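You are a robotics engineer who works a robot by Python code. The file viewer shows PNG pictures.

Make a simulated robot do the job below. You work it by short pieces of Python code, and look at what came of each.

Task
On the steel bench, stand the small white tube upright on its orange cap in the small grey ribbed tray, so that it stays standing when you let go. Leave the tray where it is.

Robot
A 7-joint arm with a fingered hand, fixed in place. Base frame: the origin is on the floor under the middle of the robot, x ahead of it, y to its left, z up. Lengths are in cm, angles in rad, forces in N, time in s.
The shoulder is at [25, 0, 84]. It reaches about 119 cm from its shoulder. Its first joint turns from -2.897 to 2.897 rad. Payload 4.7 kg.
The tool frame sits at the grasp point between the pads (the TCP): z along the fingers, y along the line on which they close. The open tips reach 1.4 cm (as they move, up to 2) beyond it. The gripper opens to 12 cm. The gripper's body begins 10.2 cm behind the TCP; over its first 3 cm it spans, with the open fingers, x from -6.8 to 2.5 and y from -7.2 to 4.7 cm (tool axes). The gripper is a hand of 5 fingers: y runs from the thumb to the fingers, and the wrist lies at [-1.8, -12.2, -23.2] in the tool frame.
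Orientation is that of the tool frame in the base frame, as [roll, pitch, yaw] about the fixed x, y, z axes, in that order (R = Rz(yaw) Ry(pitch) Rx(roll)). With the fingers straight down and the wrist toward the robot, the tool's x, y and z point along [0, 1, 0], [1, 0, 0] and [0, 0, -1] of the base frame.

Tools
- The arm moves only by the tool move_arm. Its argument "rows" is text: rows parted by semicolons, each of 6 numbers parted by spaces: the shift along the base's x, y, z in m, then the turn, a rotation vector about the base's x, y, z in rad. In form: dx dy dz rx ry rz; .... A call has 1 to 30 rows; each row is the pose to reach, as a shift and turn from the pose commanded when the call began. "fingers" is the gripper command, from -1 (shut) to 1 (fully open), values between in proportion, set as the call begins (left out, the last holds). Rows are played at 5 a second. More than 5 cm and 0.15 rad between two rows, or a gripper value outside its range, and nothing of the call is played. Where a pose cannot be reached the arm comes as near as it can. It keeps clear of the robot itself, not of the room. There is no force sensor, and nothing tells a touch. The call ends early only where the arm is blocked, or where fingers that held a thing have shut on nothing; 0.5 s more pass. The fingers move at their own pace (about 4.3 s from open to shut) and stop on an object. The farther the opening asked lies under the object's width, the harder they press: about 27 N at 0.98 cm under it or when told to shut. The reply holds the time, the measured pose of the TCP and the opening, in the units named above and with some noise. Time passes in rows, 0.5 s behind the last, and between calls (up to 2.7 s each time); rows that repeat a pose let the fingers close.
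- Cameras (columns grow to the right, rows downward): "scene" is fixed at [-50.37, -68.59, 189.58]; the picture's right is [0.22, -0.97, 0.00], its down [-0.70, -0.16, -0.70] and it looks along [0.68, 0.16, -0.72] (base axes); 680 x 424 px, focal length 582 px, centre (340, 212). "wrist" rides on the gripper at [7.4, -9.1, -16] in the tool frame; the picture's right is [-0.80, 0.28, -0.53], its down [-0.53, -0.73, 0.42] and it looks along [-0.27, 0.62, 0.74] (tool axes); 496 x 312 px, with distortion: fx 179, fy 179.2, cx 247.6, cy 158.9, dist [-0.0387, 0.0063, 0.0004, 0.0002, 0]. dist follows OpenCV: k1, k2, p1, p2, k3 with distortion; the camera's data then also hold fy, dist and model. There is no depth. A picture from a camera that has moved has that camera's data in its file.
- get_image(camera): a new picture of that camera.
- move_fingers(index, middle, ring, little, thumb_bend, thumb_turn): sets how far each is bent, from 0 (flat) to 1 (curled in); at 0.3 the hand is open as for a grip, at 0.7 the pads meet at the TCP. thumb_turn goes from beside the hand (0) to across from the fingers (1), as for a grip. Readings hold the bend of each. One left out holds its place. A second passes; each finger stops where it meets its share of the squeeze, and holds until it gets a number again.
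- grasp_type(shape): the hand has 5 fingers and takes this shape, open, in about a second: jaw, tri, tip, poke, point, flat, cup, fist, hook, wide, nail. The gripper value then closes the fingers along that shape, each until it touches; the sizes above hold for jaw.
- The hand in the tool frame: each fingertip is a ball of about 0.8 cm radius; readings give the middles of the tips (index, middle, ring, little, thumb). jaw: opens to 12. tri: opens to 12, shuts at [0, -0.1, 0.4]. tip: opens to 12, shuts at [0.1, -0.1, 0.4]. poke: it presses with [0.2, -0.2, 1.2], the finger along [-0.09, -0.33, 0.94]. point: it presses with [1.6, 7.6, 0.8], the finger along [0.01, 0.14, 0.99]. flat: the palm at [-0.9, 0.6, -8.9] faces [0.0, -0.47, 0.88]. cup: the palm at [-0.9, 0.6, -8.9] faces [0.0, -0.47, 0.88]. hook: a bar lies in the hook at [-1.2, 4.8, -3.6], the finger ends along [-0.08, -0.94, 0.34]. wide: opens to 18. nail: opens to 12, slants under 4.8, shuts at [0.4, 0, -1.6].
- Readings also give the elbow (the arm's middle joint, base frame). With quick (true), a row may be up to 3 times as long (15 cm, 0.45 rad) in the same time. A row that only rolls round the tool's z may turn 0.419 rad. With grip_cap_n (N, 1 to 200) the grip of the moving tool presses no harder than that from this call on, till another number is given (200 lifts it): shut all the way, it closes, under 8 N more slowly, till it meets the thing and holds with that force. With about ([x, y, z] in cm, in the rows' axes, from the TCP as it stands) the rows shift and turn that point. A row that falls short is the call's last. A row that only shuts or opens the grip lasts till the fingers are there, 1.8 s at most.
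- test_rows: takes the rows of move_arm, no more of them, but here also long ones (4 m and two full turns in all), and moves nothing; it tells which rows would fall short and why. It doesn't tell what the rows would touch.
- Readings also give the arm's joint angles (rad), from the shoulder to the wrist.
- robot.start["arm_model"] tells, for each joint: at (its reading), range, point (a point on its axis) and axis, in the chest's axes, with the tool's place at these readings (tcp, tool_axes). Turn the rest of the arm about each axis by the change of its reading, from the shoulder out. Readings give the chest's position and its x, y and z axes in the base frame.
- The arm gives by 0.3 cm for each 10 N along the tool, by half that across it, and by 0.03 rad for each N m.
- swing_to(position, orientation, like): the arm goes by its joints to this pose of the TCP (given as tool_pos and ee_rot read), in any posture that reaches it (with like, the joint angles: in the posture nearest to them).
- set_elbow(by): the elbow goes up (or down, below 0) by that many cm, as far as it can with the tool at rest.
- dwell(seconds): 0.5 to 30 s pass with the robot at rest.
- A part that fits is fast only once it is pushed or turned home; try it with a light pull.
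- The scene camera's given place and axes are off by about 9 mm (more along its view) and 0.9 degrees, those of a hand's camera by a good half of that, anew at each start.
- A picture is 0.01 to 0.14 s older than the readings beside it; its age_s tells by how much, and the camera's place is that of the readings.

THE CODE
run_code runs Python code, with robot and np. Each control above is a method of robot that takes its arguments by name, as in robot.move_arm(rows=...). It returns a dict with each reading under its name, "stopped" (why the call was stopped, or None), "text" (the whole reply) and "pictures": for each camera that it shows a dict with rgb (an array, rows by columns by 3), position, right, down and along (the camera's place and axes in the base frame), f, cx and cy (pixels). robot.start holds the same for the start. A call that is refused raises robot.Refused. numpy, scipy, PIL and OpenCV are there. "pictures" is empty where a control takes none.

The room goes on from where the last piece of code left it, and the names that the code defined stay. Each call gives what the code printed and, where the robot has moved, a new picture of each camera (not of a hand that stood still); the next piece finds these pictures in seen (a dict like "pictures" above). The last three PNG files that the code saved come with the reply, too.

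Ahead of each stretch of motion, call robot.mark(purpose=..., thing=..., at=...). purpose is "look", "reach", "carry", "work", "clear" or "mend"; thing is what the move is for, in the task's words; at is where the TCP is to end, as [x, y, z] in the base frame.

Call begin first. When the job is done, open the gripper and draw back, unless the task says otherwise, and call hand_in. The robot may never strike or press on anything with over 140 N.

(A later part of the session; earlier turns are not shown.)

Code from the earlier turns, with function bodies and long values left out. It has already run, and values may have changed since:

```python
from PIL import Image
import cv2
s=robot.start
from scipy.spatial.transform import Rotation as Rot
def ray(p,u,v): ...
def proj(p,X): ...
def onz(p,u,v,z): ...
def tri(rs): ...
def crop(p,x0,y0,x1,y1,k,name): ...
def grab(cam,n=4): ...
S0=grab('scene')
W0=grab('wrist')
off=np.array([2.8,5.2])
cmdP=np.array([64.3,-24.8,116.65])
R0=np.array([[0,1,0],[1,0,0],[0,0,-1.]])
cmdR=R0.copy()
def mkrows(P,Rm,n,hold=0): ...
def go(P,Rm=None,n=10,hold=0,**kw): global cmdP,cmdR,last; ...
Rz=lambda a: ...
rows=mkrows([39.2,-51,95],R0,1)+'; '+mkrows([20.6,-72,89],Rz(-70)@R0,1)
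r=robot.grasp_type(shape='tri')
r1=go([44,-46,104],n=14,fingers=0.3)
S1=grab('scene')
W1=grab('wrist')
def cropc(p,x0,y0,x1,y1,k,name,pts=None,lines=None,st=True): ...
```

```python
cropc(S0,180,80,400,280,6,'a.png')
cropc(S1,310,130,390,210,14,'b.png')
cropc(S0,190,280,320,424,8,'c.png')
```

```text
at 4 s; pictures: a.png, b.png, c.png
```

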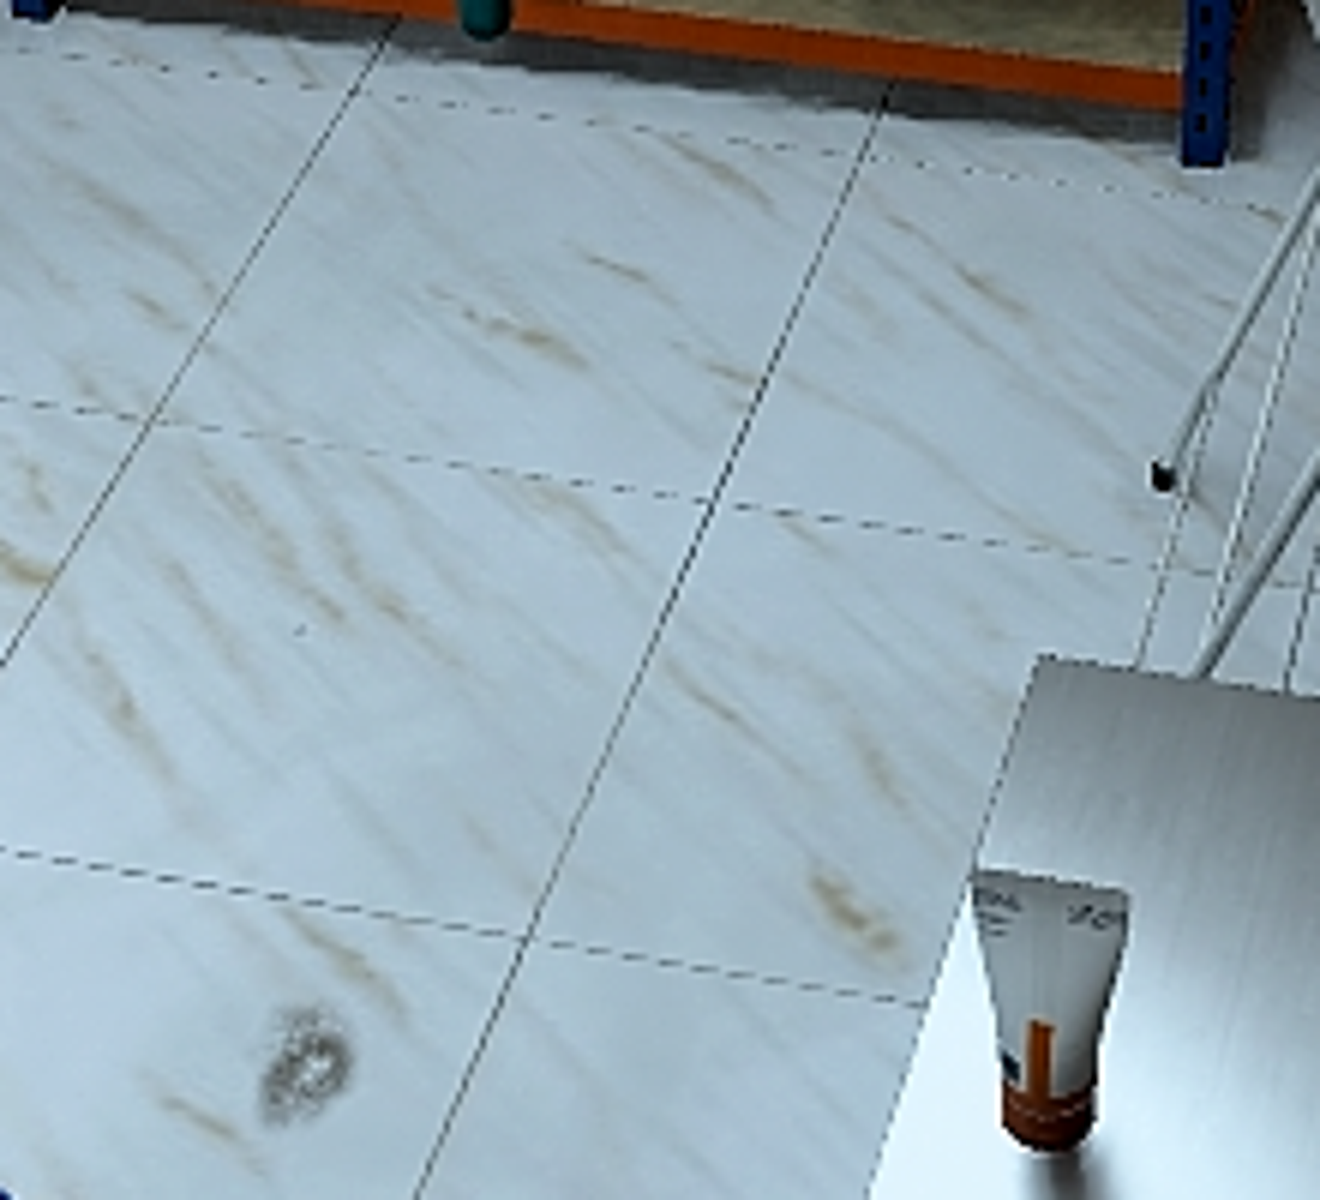

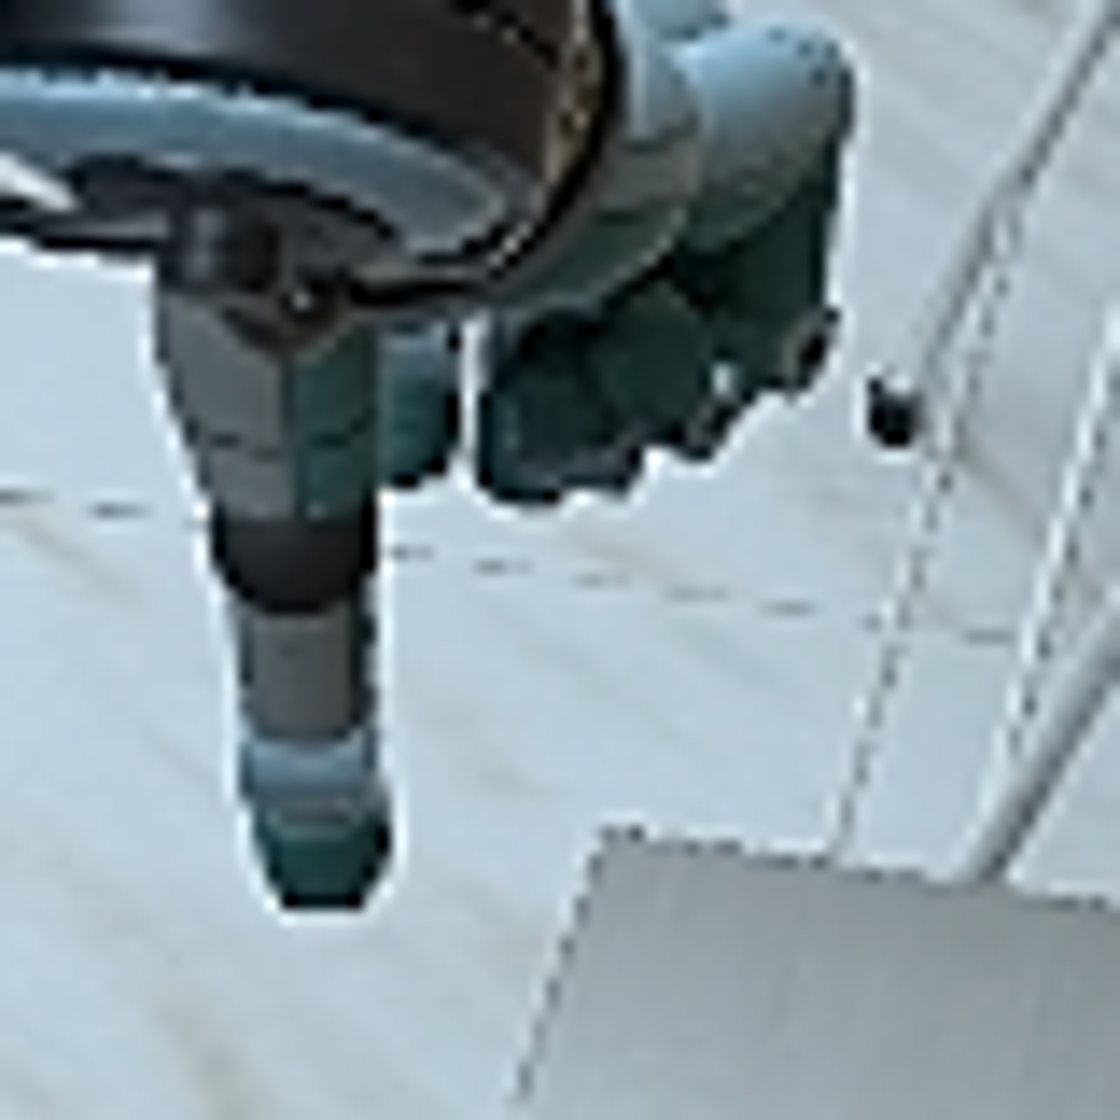

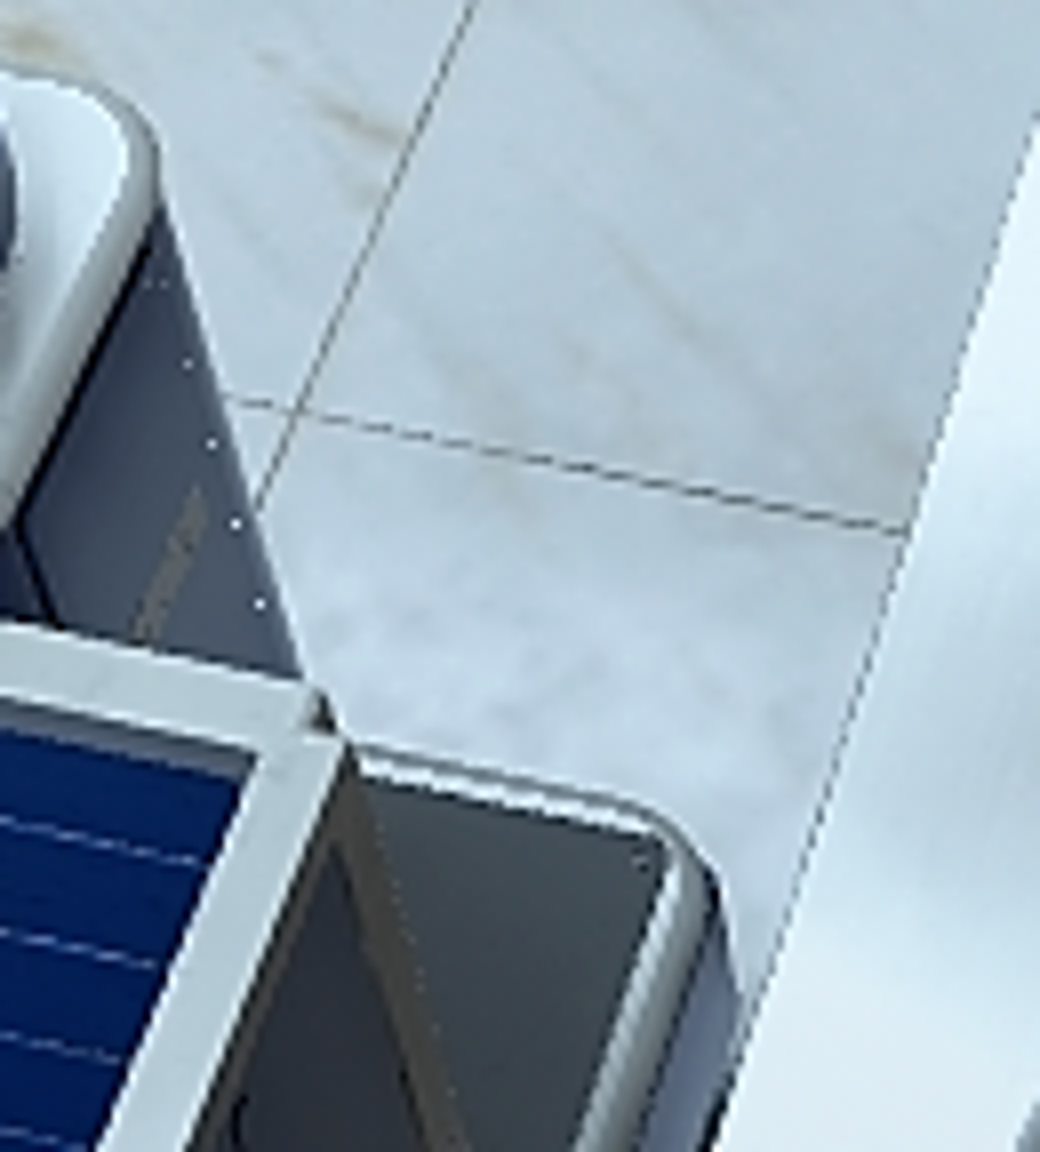

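```python
from scipy.optimize import least_squares
def corr(p,d):
    q=dict(p); M=np.stack([p['right'],p['down'],p['along']],1)
    U,_,Vt=np.linalg.svd(M);M=U@Vt
    q['position']=p['position']+M@d[:3]
    M2=M@Rot.from_rotvec(d[3:6]).as_matrix()
    q['right'],q['down'],q['along']=M2.T
    return q
def pose(r): return np.array(r['tool_pos']),Rot.from_euler('xyz',r['ee_rot']).as_matrix()
V={'S':S0,'W0':W0,'W1':W1}
grid=[('S',0,0,190+298/8,280+411/8),('W1',0,0,50+168/6,50+767/6),('W0',0,0,50+247/6,80+930/6),
('S',1,0,180+527/6,80+939/6),('W1',1,0,50+531/6,50+424/6),('W0',1,0,50+579/6,80+513/6),
('S',2,0,180+712/6,80+502/6),('S',3,0,180+862/6,80+157/6),('S',2,1,180+151/6,80+420/6),('S',3,1,180+355/6,80+92/6),
('W1',1,1,50+97/6,50+155/6),('W0',1,1,50+153/6,80+270/6),('S',1,1,411/2.5,547/2.5),
('W1',0,-1,50+683/6,50+1022/6),('W0',0,-1,50+742/6,80+1137/6),('W0',1,-1,50+942/6,80+717/6),('S',2,-1,180+1168/6,80+568/6)]
pts={'foot':([185,-35,1],[('S',180+1162/6,80+476/6,.5),('W1',50+995/6,50+327/6,.5),('W0',50+1025/6,80+346/6,.5)]),
'foot2':([120,-35,1],[('W1',50+804/6,50+593/6,.5),('W0',50+847/6,80+662/6,.5)]),
'stain':([100,10,0],[('S',180+310/6,80+1073/6,.7),('W1',50+341/6,50+452/6,.5),('W0',50+398/6,80+566/6,.5)]),
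'corner':([65,-45,78],[('S',310+605/14,130+826/14,.5),('W1',50+1003/6,50+620/6,.8),('W0',234.2,259.6,1.2)])}
tipobs=[('W1',r1,0,50+1168/6,50+651/6),('W1',r1,1,50+1249/6,50+701/6),('W1',r1,4,224.1,242.5),
('W0',s,0,50+1207/6,80+406/6),('W0',s,1,50+1281/6,80+453/6),('W0',s,4,50+997/6,80+1128/6),
('S',s,4,260.6,82.2),('S',s,0,275.4,51.4),('S',s,1,283.8,52),('S',s,2,291.5,51.2),('S',r1,4,310+322/14,130+850/14)]
# tube: x,y,z0,H,yaw,halfwidth,r
corn=[('S',1,330+220/18,218+126/18,.5),('S',-1,330+685/18,218+190/18,.5),('W1',1,170+375/14,220+545/14,1.5),('W1',-1,170+985/14,220+773/14,1)]
caprim=[('S',330+a/18,218+b/18) for a,b in [(312,890),(370,947),(445,968),(520,950),(575,890)]]+[('W1',170+a/14,220+b/14) for a,b in [(172,650),(190,565),(240,500),(195,740),(240,782)]]
ang=np.linspace(0,2*np.pi,121)
def circ(c,r): return np.array(c)+r*np.stack([np.cos(ang),np.sin(ang),0*ang],1)
def sdist(poly,u,v): return cv2.pointPolygonTest((poly*50).astype(np.float32),(u*50,v*50),True)/50
def sdist(poly,u,v):
    a=poly[:-1];d=poly[1:]-a;w=np.array([u,v])-a
    t=np.clip((w*d).sum(1)/(d*d).sum(1),0,1);e=w-t[:,None]*d;i=np.argmin((e*e).sum(1))
    return (d[i,0]*w[i,1]-d[i,1]*w[i,0])/np.linalg.norm(d[i])
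def cams(x): return {k:corr(p,x[0:6] if k[0]=='S' else x[6:12]) for k,p in V.items()}
def res(x):
    C=cams(x);o=[]
    o+=list(x[0:3]/[.6,.6,1.0])+list(x[3:6]/0.01)+list(x[6:9]/.35)+list(x[9:12]/0.007)
    gx,gy,gp,ga=x[12:16]; o.append(ga/0.002)
    for c,i,j,u,v in grid: o+=list((proj(C[c],np.array([gx+i*gp-ga*j*gp,gy+j*gp+ga*i*gp,0]))[0]-[u,v])/.5)
    T=x[16:23]; fo=x[23:26];to=x[26:29]; o+=list(fo/[.1,.2,.3])+list(to/[.1,.2,.3])
    for c,r,i,u,v in tipobs:
        P,Rm=pose(r); o+=list((proj(C[c],P+Rm@(np.array(r['fingertips'][i])+(to if i==4 else fo)))[0]-[u,v])/(0.7 if c=='S' else 1.5))
    for c,sg,u,v,sd in corn:
        o+=list((proj(C[c],T[:3]+[-sg*T[5]*np.sin(T[4]),sg*T[5]*np.cos(T[4]),T[3]])[0]-[u,v])/sd)
    for c,u,v in caprim: o.append(sdist(proj(C[c],circ(T[:3],T[6])),u,v)/.6)
    for n,(k,(X0,ob)) in enumerate(pts.items()):
        for c,u,v,sd in ob: o+=list((proj(C[c],x[29+3*n:32+3*n])[0]-[u,v])/sd)
    return np.array(o)
def solve():
    global X,sol
    x0=np.r_[np.zeros(12),60,0,60,0,39.2,-51,79,14,0,3,1.9,np.zeros(6),np.concatenate([v[0] for v in pts.values()])]
    sol=least_squares(res,x0,x_scale='jac',loss='soft_l1',f_scale=2);X=sol.x
    sd=np.sqrt(np.diag(np.linalg.inv(sol.jac.T@sol.jac)))
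    np.set_printoptions(precision=3,suppress=True,linewidth=160)
    print('S',X[:6],'\nW',X[6:12],sd[6:12],'\ngrid',X[12:16],'\ntube',X[16:23],sd[16:23],'\ntipoff',X[23:29])
    for n,k in enumerate(pts): print(k,X[29+3*n:32+3*n],sd[29+3*n:32+3*n])
    print(sol.fun.round(1))
solve()
```

```text
S [ 0.656 -0.953 -0.654  0.    -0.011  0.007] 
W [ 0.559  0.422  0.414 -0.003  0.003 -0.004] [0.144 0.166 0.257 0.003 0.003 0.003] 
grid [59.715  2.845 49.819 -0.   ] 
tube [ 38.341 -50.974  79.592  13.86    0.019   3.079   1.945] [0.195 0.136 0.347 0.255 0.026 0.084 0.096] 
tipoff [ 0.048  0.055  0.081  0.018 -0.144  0.165]
foot [170.046 -33.091   0.256] [1.781 0.491 1.579]
foot2 [109.325 -32.963   0.734] [1.168 0.45  2.108]
stain [94.783 14.266 -1.021] [0.72  0.568 1.059]
corner [ 64.822 -44.945  79.499] [0.35  0.178 0.398]
[ 1.1 -1.6 -0.7  0.  -1.1  0.7  1.6  1.2  1.2 -0.4  0.4 -0.6 -0.2  0.8 -0.8  0.   0.1  0.  -0.9  0.1 -0.5  0.   0.8  0.6  0.2  0.2 -0.2 -0.9 -0.3  0.2  0.2
 -1.1  0.1 -0.3  0.1  0.2  0.3 -1.9  0.  -0.8  0.3 -0.3 -0.5 -0.  -0.6 46.1  6.2  0.5  0.3  0.3  0.2 -0.7  0.5  0.7  0.5 -0.2 -0.1  0.3  0.4  0.4 -0.1 -0.2
  0.5 -0.7 -0.3  0.2  0.4  0.5 -0.5 -0.3  0.5 -0.3 -0.1  0.6 -1.4 -1.1 -0.2  0.4  0.4  3.6  0.2 -0.6 -0.7 -0.3 -0.1  0.3  0.1 -0.4 -0.4  0.1  0.6 -0.2  0.2
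 -0.2 -0.1 -0.   0.5  0.3 -0.3 -0.1  0.   0.1 -0.   0.4 -0.2 -0.4  0.4 -0.1 -0.4 -0.   0.4  0.2 -0.7  0.3  0.3]
at 4 s; pictures: none, as the robot has not moved
```

```python
grid=grid[:-1];solve()
robot.mark(purpose='reach',thing='small white tube',at=[38.3,-51,91.2])
r2=go([38.4,-50.95,96.5],n=7,fingers=-0.15)
S2=grab('scene');W2=grab('wrist')
V['W2']=W2
def tubelines(p,T):
    a=np.array([-T[5]*np.sin(T[4]),T[5]*np.cos(T[4]),0]);t=T[:3]+[0,0,T[3]]
    return [proj(p,circ(T[:3],T[6])),proj(p,np.array([t+a,t-a]))]
C=cams(X)
cropc(W2,180,150,290,250,12,'a.png')
cropc(W2,180,150,290,250,12,'b.png',lines=tubelines(C['W2'],X[16:23]))
cropc(S2,320,170,400,280,11,'c.png',lines=tubelines(C['S'],X[16:23]))
```

```text
S [ 0.47  -0.831 -0.345  0.002 -0.01   0.005] 
W [ 0.548  0.414  0.372 -0.002  0.006 -0.005] [0.143 0.165 0.253 0.003 0.003 0.003] 
grid [59.95   2.586 49.906 -0.001] 
tube [ 38.385 -50.999  79.823  13.773   0.019   3.063   1.946] [0.192 0.135 0.338 0.255 0.026 0.082 0.097] 
tipoff [ 0.048  0.052  0.028  0.013 -0.134  0.123]
foot [169.826 -33.331   1.024] [1.76  0.483 1.553]
foot2 [109.564 -33.226   0.904] [1.17  0.449 2.105]
stain [94.988 13.952 -0.811] [0.715 0.561 1.049]
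corner [ 64.859 -44.991  79.69 ] [0.351 0.177 0.395]
[ 0.8 -1.4 -0.3  0.2 -1.   0.5  1.6  1.2  1.1 -0.2  0.8 -0.7 -0.4  0.6 -0.2  0.1  0.2 -0.  -0.8  0.4 -0.1  0.2  0.9  0.7  0.2  0.8  0.2 -0.2  0.2  0.4  0.1
 -0.6  0.2 -0.3 -0.1  0.1  0.1 -2.2 -0.1 -0.6  0.5 -0.1 -0.3  0.  -0.5  0.5  0.3  0.1  0.1 -0.7  0.4  0.5  0.5 -0.4 -0.1  0.2  0.4  0.3 -0.  -0.3  0.6 -0.7
 -0.3  0.3  0.2  0.6 -0.6 -0.2  0.4 -0.1 -0.2  0.6 -1.  -0.9 -0.2  0.4  0.5  3.8  0.1 -0.4 -0.8 -0.5 -0.2  0.3  0.2 -0.2 -0.4  0.2  0.6 -0.2  0.1 -0.2 -0.
 -0.1  0.4  0.3 -0.2 -0.1  0.   0.1 -0.   0.4 -0.2 -0.4  0.4 -0.1 -0.3 -0.   0.5  0.2 -0.9  0.2  0.3]
t: 6.0
tool_pos: [38.36, -50.77, 96.55]
ee_rot: [-3.141, 0.0, 1.57]
finger_gap: 4.96
shape: tri
bend: [0.53, 0.53, 0.95, 0.96, 0.54, 1.0]
fingertips: [[0.98, 3.29, 0.55], [-1.11, 3.41, 0.59], [-2.95, -0.96, -6.51], [-4.29, -1.07, -7.32], [0.02, -3.55, 0.41]]
joint angles: [1.548, -0.028, 0.326, 1.616, 0.679, 1.285, -1.768]
elbow: [25.32, -10.31, 130.43]
joints allow a turn about the tool's z of: [1.222, -1.571]
chest position: [25.05, 0.03, 83.93]
chest axes: [[1.0, 0.0001, -0.0001], [-0.0001, 1.0, 0.0001], [0.0001, -0.0001, 1.0]] None
at 6 s; pictures: scene, wrist, a.png, b.png, c.png
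```

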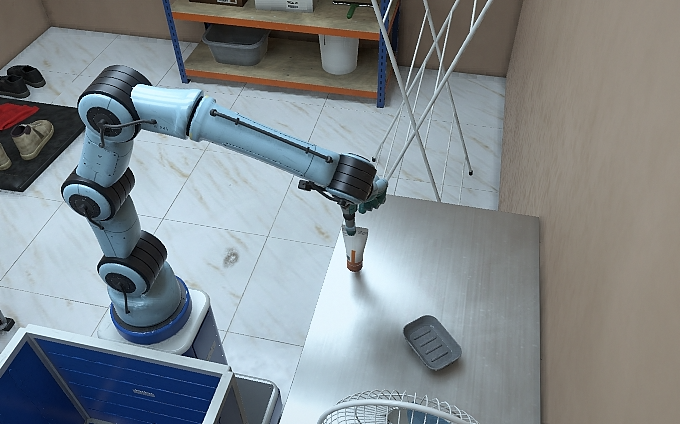

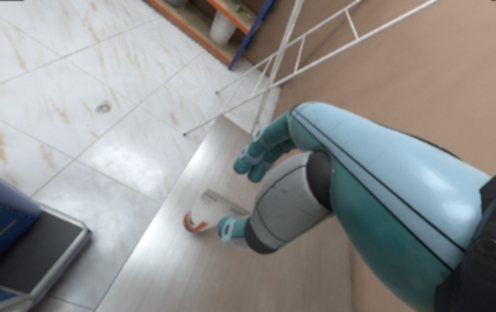

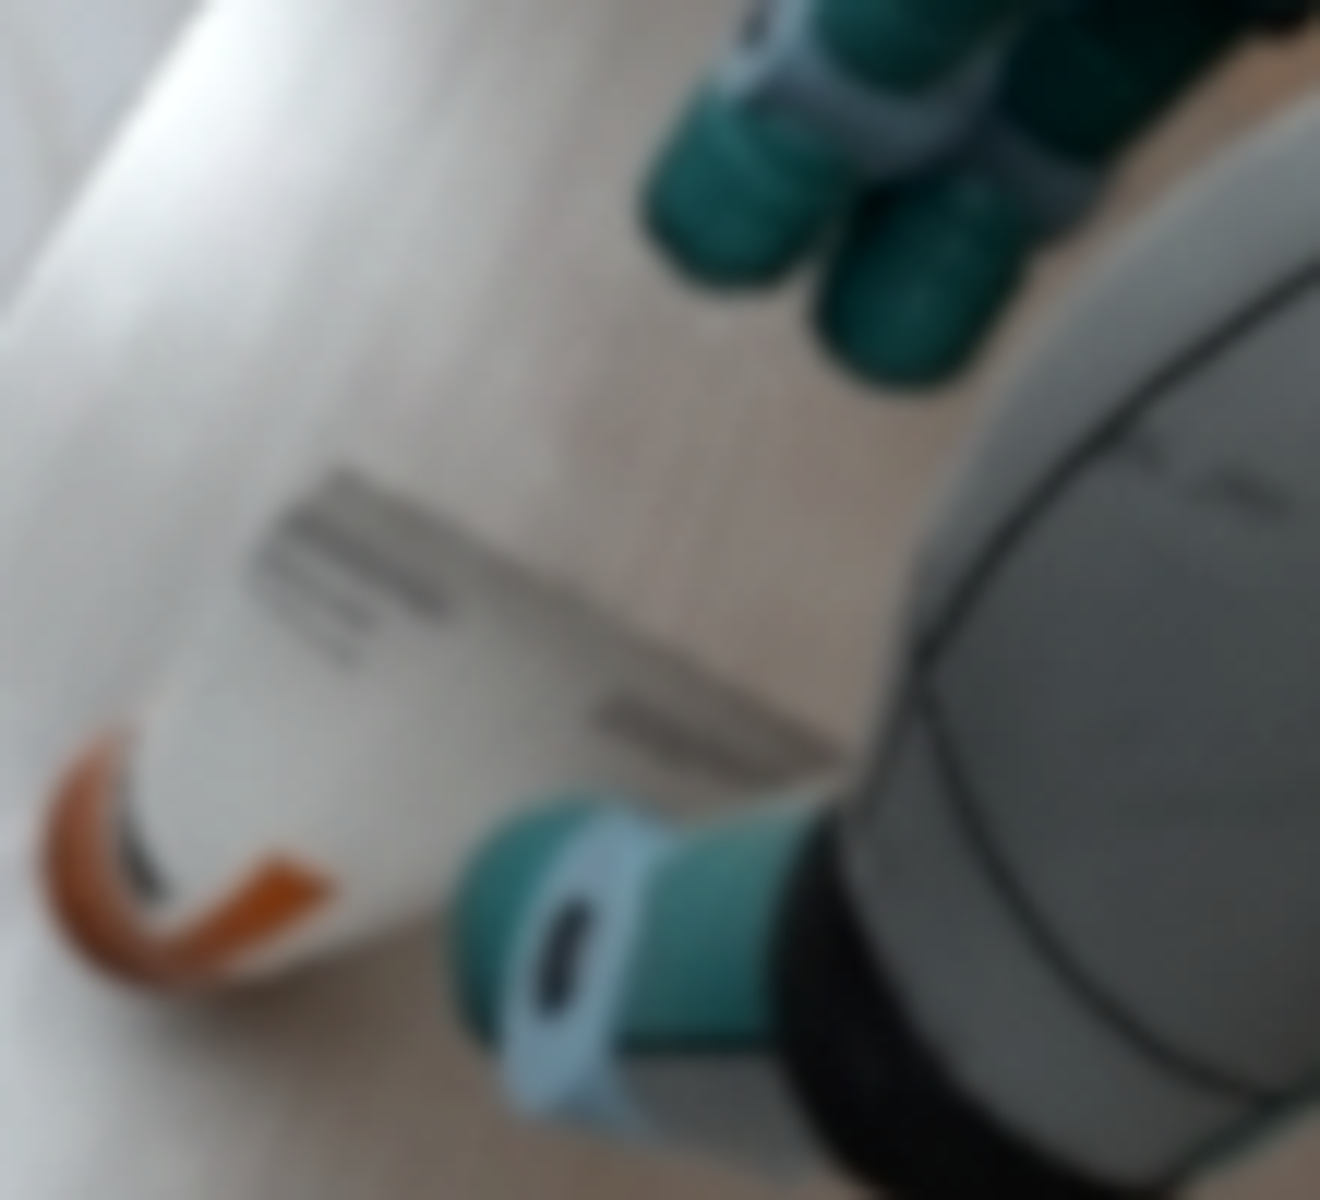

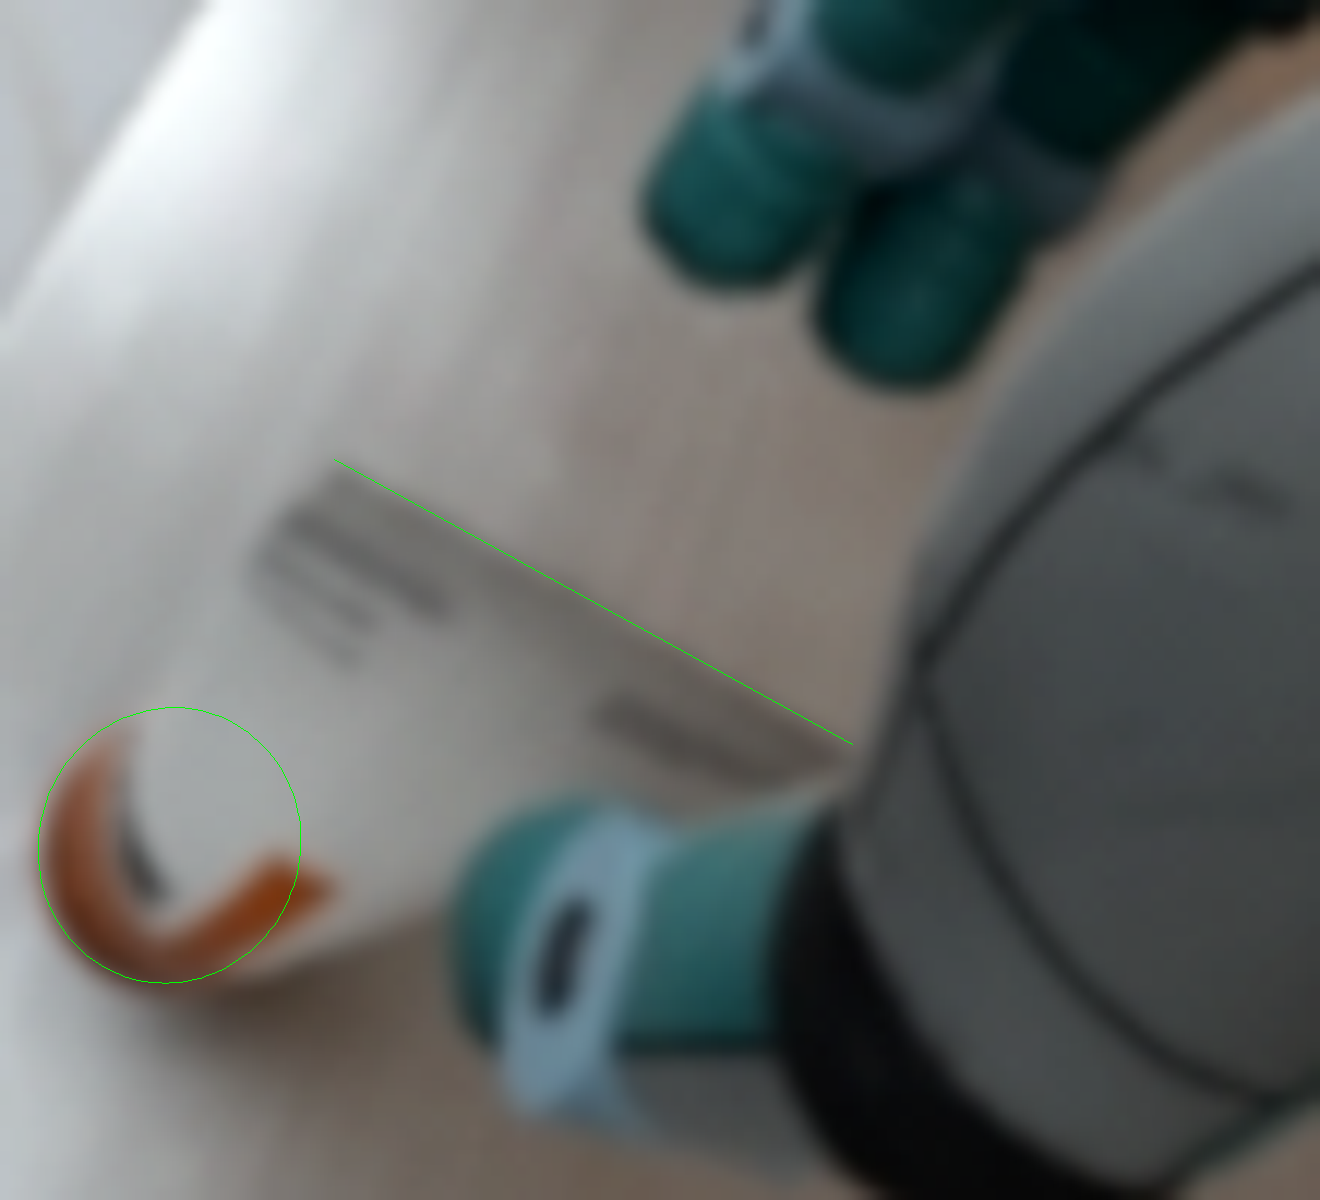

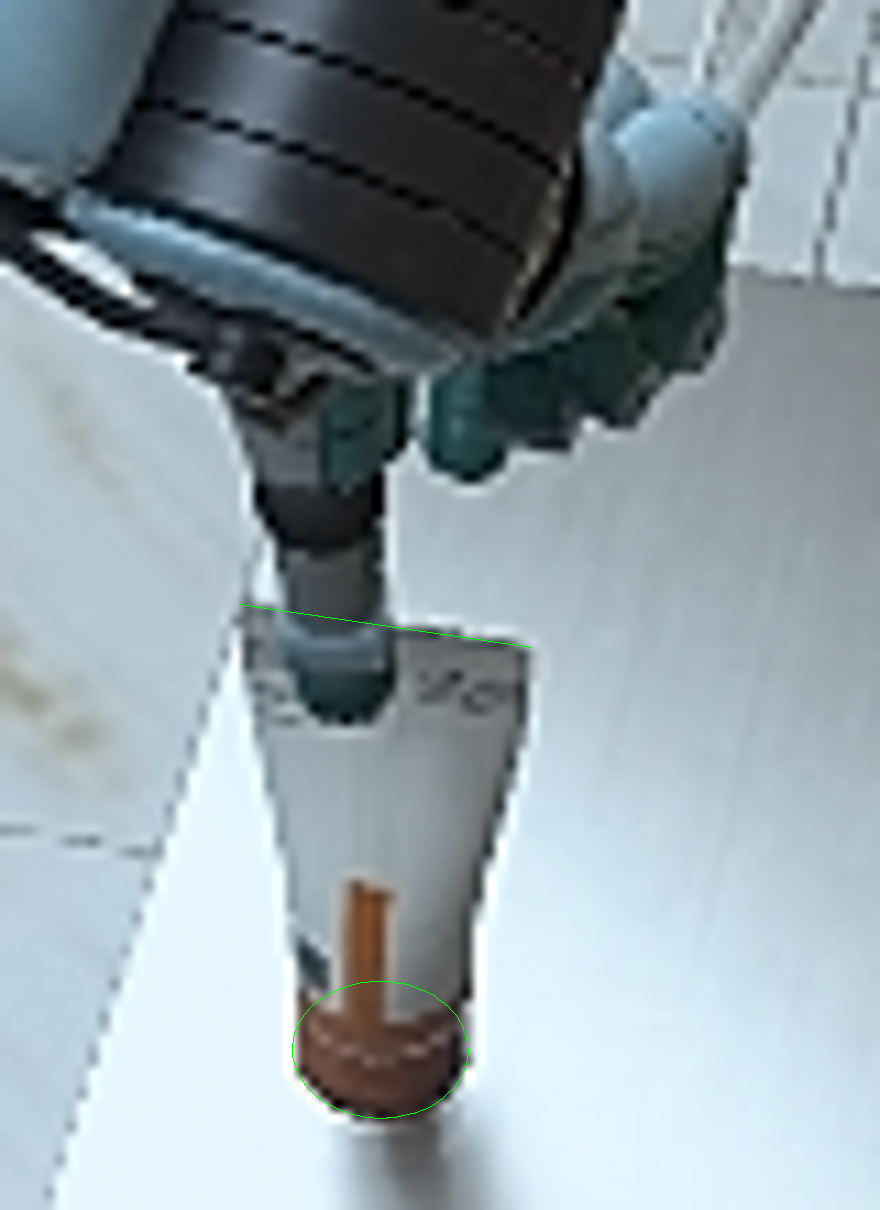

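```python
robot.mark(purpose='reach',thing='small white tube',at=[38.45,-51.0,91.2])
r3a=go([38.48,-51.05,91.2],n=6,fingers=-0.45,grip_cap_n=7)
W3a=grab('wrist');V['W3a']=W3a
r3=go(cmdP,n=1,hold=2,fingers=-1,grip_cap_n=7)
W3=grab('wrist');S3=grab('scene');V['W3']=W3
C=cams(X)
cropc(W3a,180,150,300,250,10,'a.png',lines=tubelines(C['W3a'],X[16:23]))
cropc(W3,180,150,300,250,10,'b.png',lines=tubelines(C['W3'],X[16:23]))
cropc(S3,320,170,400,280,11,'c.png',lines=tubelines(C['S'],X[16:23]))
```

```text
t: 7.6
tool_pos: [38.45, -51.07, 91.34]
ee_rot: [-3.141, 0.0, 1.57]
finger_gap: 3.29
shape: tri
bend: [0.59, 0.59, 0.95, 0.96, 0.59, 1.0]
fingertips: [[0.98, 2.47, 0.49], [-1.09, 2.51, 0.51], [-3.01, -0.9, -6.47], [-4.29, -1.07, -7.32], [-0.08, -2.58, 0.3]]
joint angles: [1.548, -0.019, 0.382, 1.663, 0.702, 1.201, -1.84]
elbow: [25.21, -12.07, 129.59]
joints allow a turn about the tool's z of: [1.222, -1.571]
chest position: [25.05, 0.03, 83.93]
chest axes: [[1.0, 0.0, -0.0001], [0.0, 1.0, 0.0001], [0.0001, -0.0001, 1.0]] None
t: 9.8
tool_pos: [38.44, -51.07, 91.32]
ee_rot: [-3.141, 0.0, 1.57]
finger_gap: 0.98
shape: tri
bend: [0.67, 0.68, 1.0, 1.0, 0.65, 1.0]
fingertips: [[1.02, 1.26, 0.56], [-0.95, 1.25, 0.58], [-2.95, -0.64, -7.49], [-4.31, -0.83, -8.21], [0.0, -1.46, 0.29]]
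joint angles: [1.548, -0.019, 0.382, 1.663, 0.702, 1.199, -1.84]
elbow: [25.21, -12.07, 129.59]
joints allow a turn about the tool's z of: [1.222, -1.571]
chest position: [25.05, 0.03, 83.93]
chest axes: [[1.0, 0.0, -0.0001], [0.0, 1.0, 0.0001], [0.0001, -0.0001, 1.0]] None
at 10 s; pictures: scene, wrist, a.png, b.png, c.png
```

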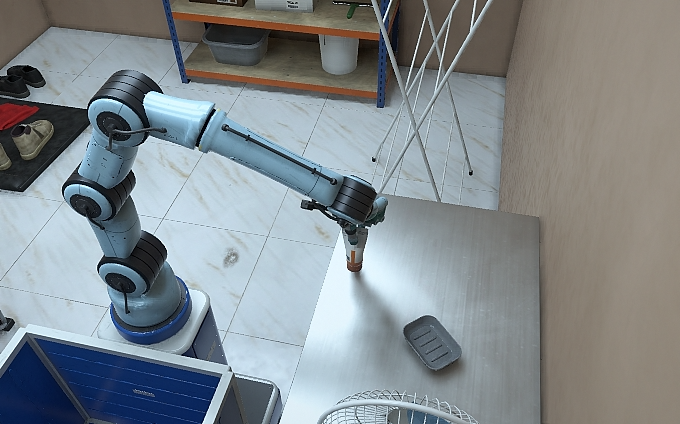

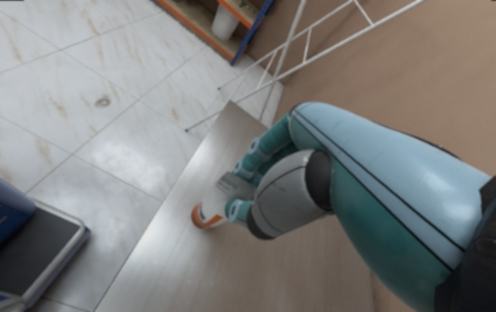

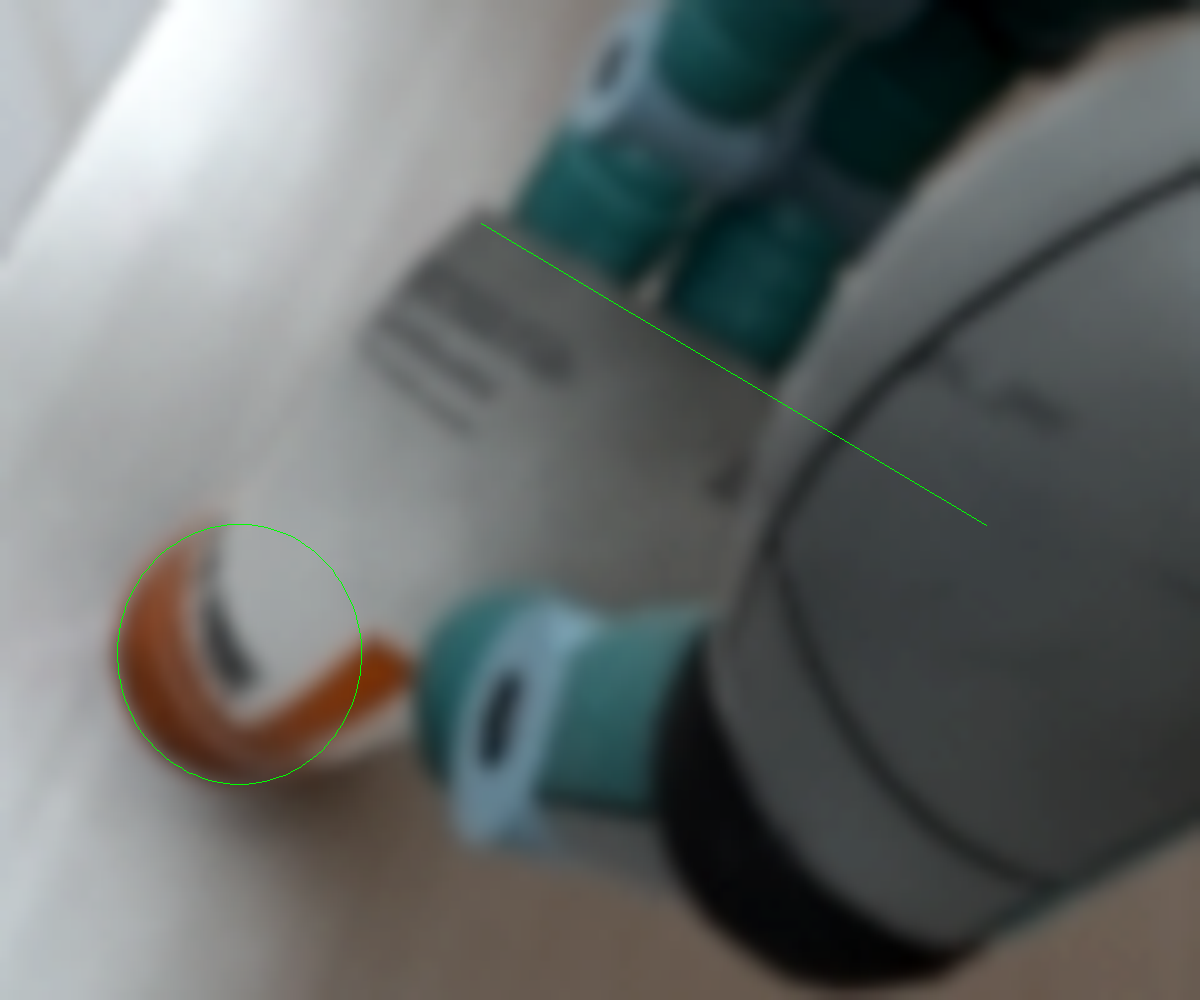

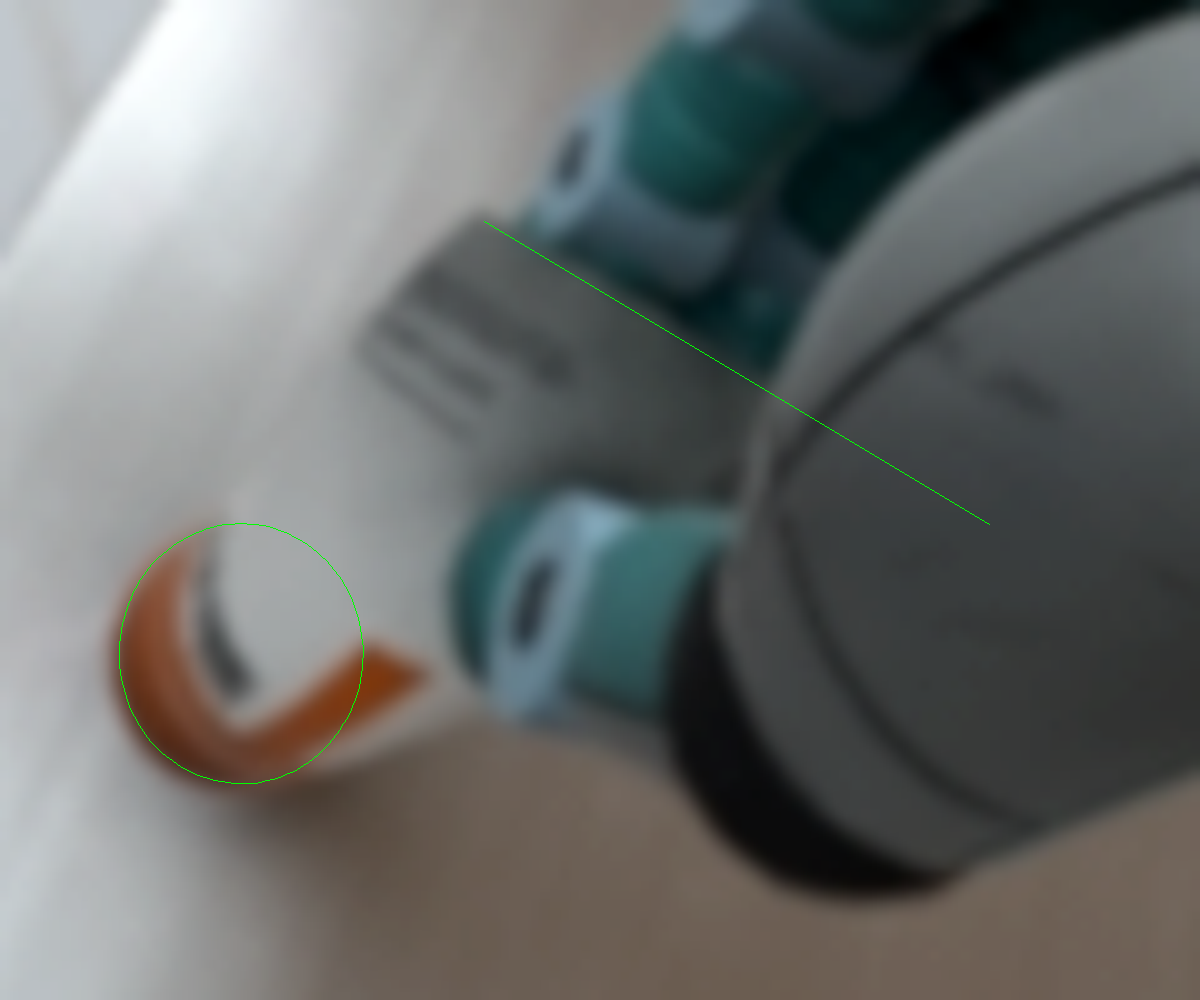

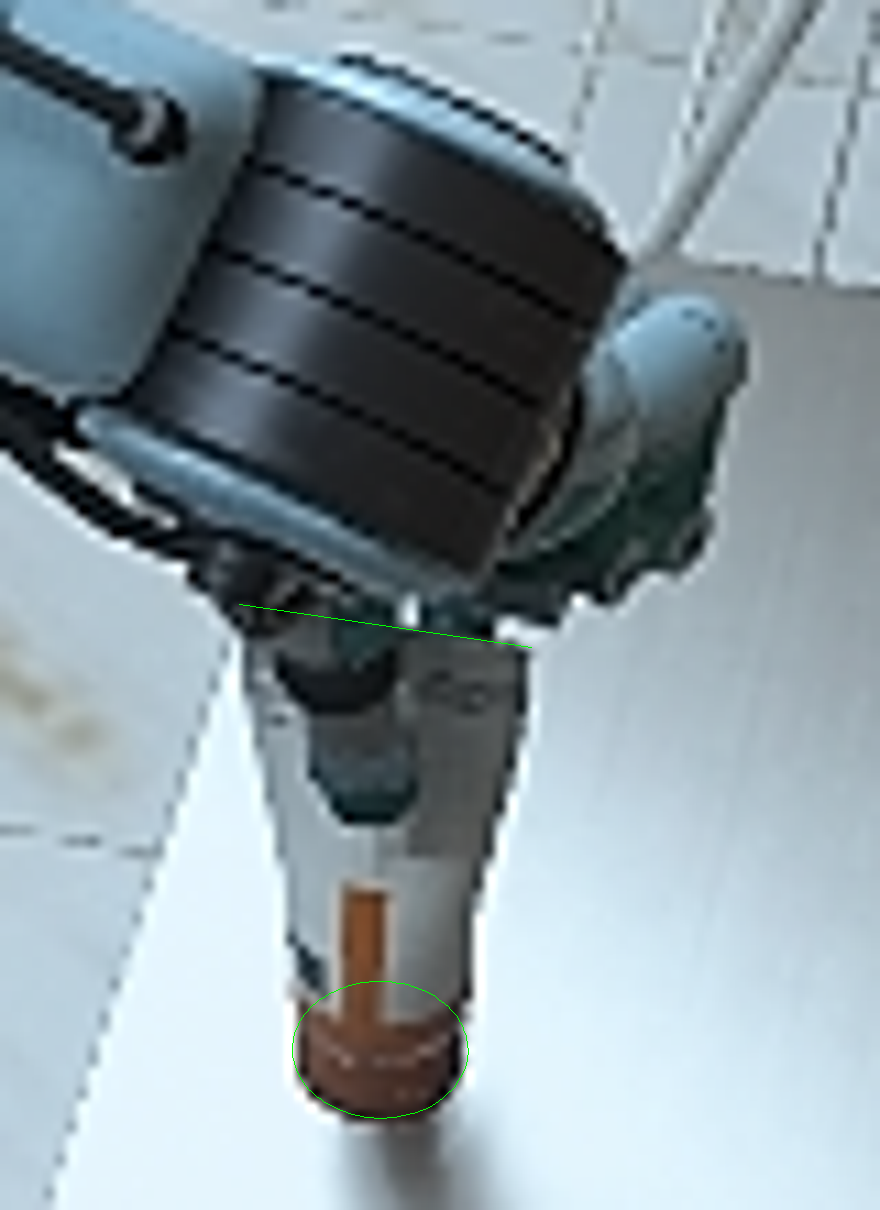

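```python
ribsS=[[(395+a/16,308+b/16) for a,b in e] for e in [[(303,508),(575,362)],[(395,622),(668,472)],[(490,745),(755,590)],[(580,862),(850,710)]]]
RB=np.array([[onz(C['S'],u,v,80.2) for u,v in e] for e in ribsS])
print(RB.mean(1),RB.mean((0,1)),np.linalg.norm(np.diff(RB.mean(1),axis=0),axis=1))
d=(RB[:,1]-RB[:,0]).mean(0);print(d,np.degrees(np.arctan2(d[1],d[0])),np.linalg.norm(d))
d=RB[0].mean(0)-RB[3].mean(0);print(np.degrees(np.arctan2(d[1],d[0])))
for z in [95,105,115,125]: print('fan',onz(C['S'],385,390,z),onz(C['S'],470,415,z))
print(robot.test_rows(rows=mkrows([22,-69,97],Rz(-52)@R0,12))['text'])
```

```text
[[ 22.096 -69.678  80.2  ]
 [ 20.616 -71.127  80.2  ]
 [ 19.032 -72.542  80.2  ]
 [ 17.513 -73.945  80.2  ]] [ 19.814 -71.823  80.2  ] [2.07  2.125 2.067]
[ 3.113 -3.271 -0.   ] -46.412524613726845 4.515789669765648
42.95079640635214
fan [ -0.186 -64.587  95.   ] [ -1.53  -79.507  95.   ]
fan [ -5.399 -65.046 105.   ] [ -6.602 -78.402 105.   ]
fan [-10.612 -65.505 115.   ] [-11.674 -77.298 115.   ]
fan [-15.825 -65.965 125.   ] [-16.746 -76.193 125.   ]
every row is in reach
fingertips at the last pose, as now bent (base frame): [[23.5, -69.3, 96.5], [22.0, -70.6, 96.5], [19.3, -70.2, 104.5], [18.1, -71.0, 105.2], [21.1, -67.8, 96.7]]
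at 10 s; pictures: scene, wrist
```

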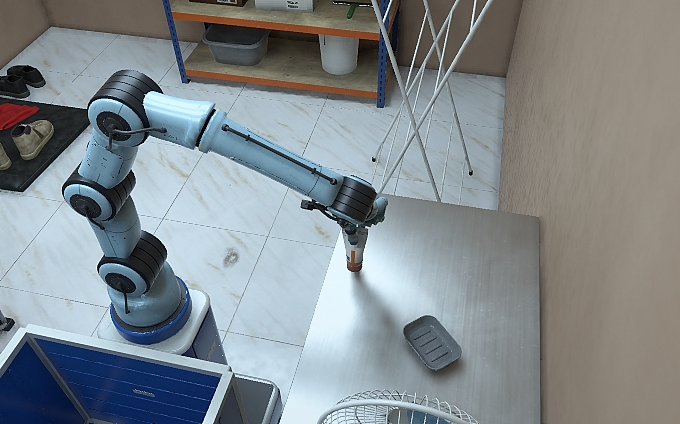

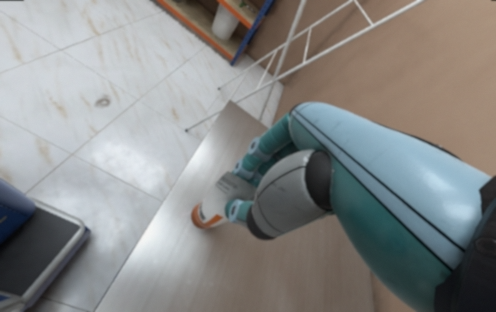

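```python
def curve(ctrl,Rm,n,**kw):
    global cmdP,cmdR,last
    from math import comb
    Pc=np.array([cmdP]+[np.array(c,float) for c in ctrl]);m=len(Pc)-1
    rv=Rot.from_matrix(Rm@cmdR.T).as_rotvec();rows=[]
    for t in np.arange(1,n+1)/n:
        a=0.5-0.5*np.cos(np.pi*t)
        P=sum(comb(m,i)*a**i*(1-a)**(m-i)*Pc[i] for i in range(m+1))
        b=a*a*(3-2*a)
        rows.append(' '.join('%.5f'%x for x in np.r_[(P-cmdP)/100,rv*b]))
    last=robot.move_arm(rows='; '.join(rows),**kw);cmdP=Pc[-1];cmdR=Rm.copy()
    print(last['text'],last['stopped']);return last
robot.mark(purpose='carry',thing='small white tube',at=[19.9,-71.9,91.9])
r4=curve([[38.48,-51.05,99],[32,-62,99],[24.8,-69.9,97.3]],Rz(-47)@R0,20)
W4=grab('wrist');S4=grab('scene');V['W4']=W4
C=cams(X)
P3,R3=pose(r3)
T=X[16:23]
def heldlines(p,r):
    P,Rm=pose(r);f=lambda A:(A-P3)@R3@Rm.T+P
    a=np.array([-T[5]*np.sin(T[4]),T[5]*np.cos(T[4]),0]);t=T[:3]+[0,0,T[3]]
    return [proj(p,f(circ(T[:3],T[6]))),proj(p,f(np.array([t+a,t-a])))]
cropc(W4,170,160,290,290,10,'a.png')
cropc(W4,170,160,290,290,10,'b.png',lines=heldlines(C['W4'],r4)+[proj(C['W4'],e) for e in RB])
cropc(S4,385,235,485,380,9,'c.png',lines=heldlines(C['S'],r4))
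```

```text
t: 14.2
tool_pos: [24.89, -69.93, 97.24]
ee_rot: [-3.141, -0.004, 0.75]
finger_gap: 0.98
shape: tri
bend: [0.67, 0.68, 1.0, 1.0, 0.65, 1.0]
fingertips: [[1.02, 1.26, 0.56], [-0.95, 1.25, 0.58], [-3.0, -0.65, -7.68], [-4.4, -0.73, -8.52], [0.0, -1.46, 0.29]]
joint angles: [1.728, 0.209, 0.269, 1.354, 0.613, 0.974, -1.169]
elbow: [21.9, -20.1, 127.26]
joints allow a turn about the tool's z of: [2.967, -1.396]
chest position: [25.05, 0.02, 83.93]
chest axes: [[1.0, 0.0, -0.0001], [0.0, 1.0, 0.0002], [0.0001, -0.0002, 1.0]] None
at 14 s; pictures: scene, wrist, a.png, b.png, c.png
```

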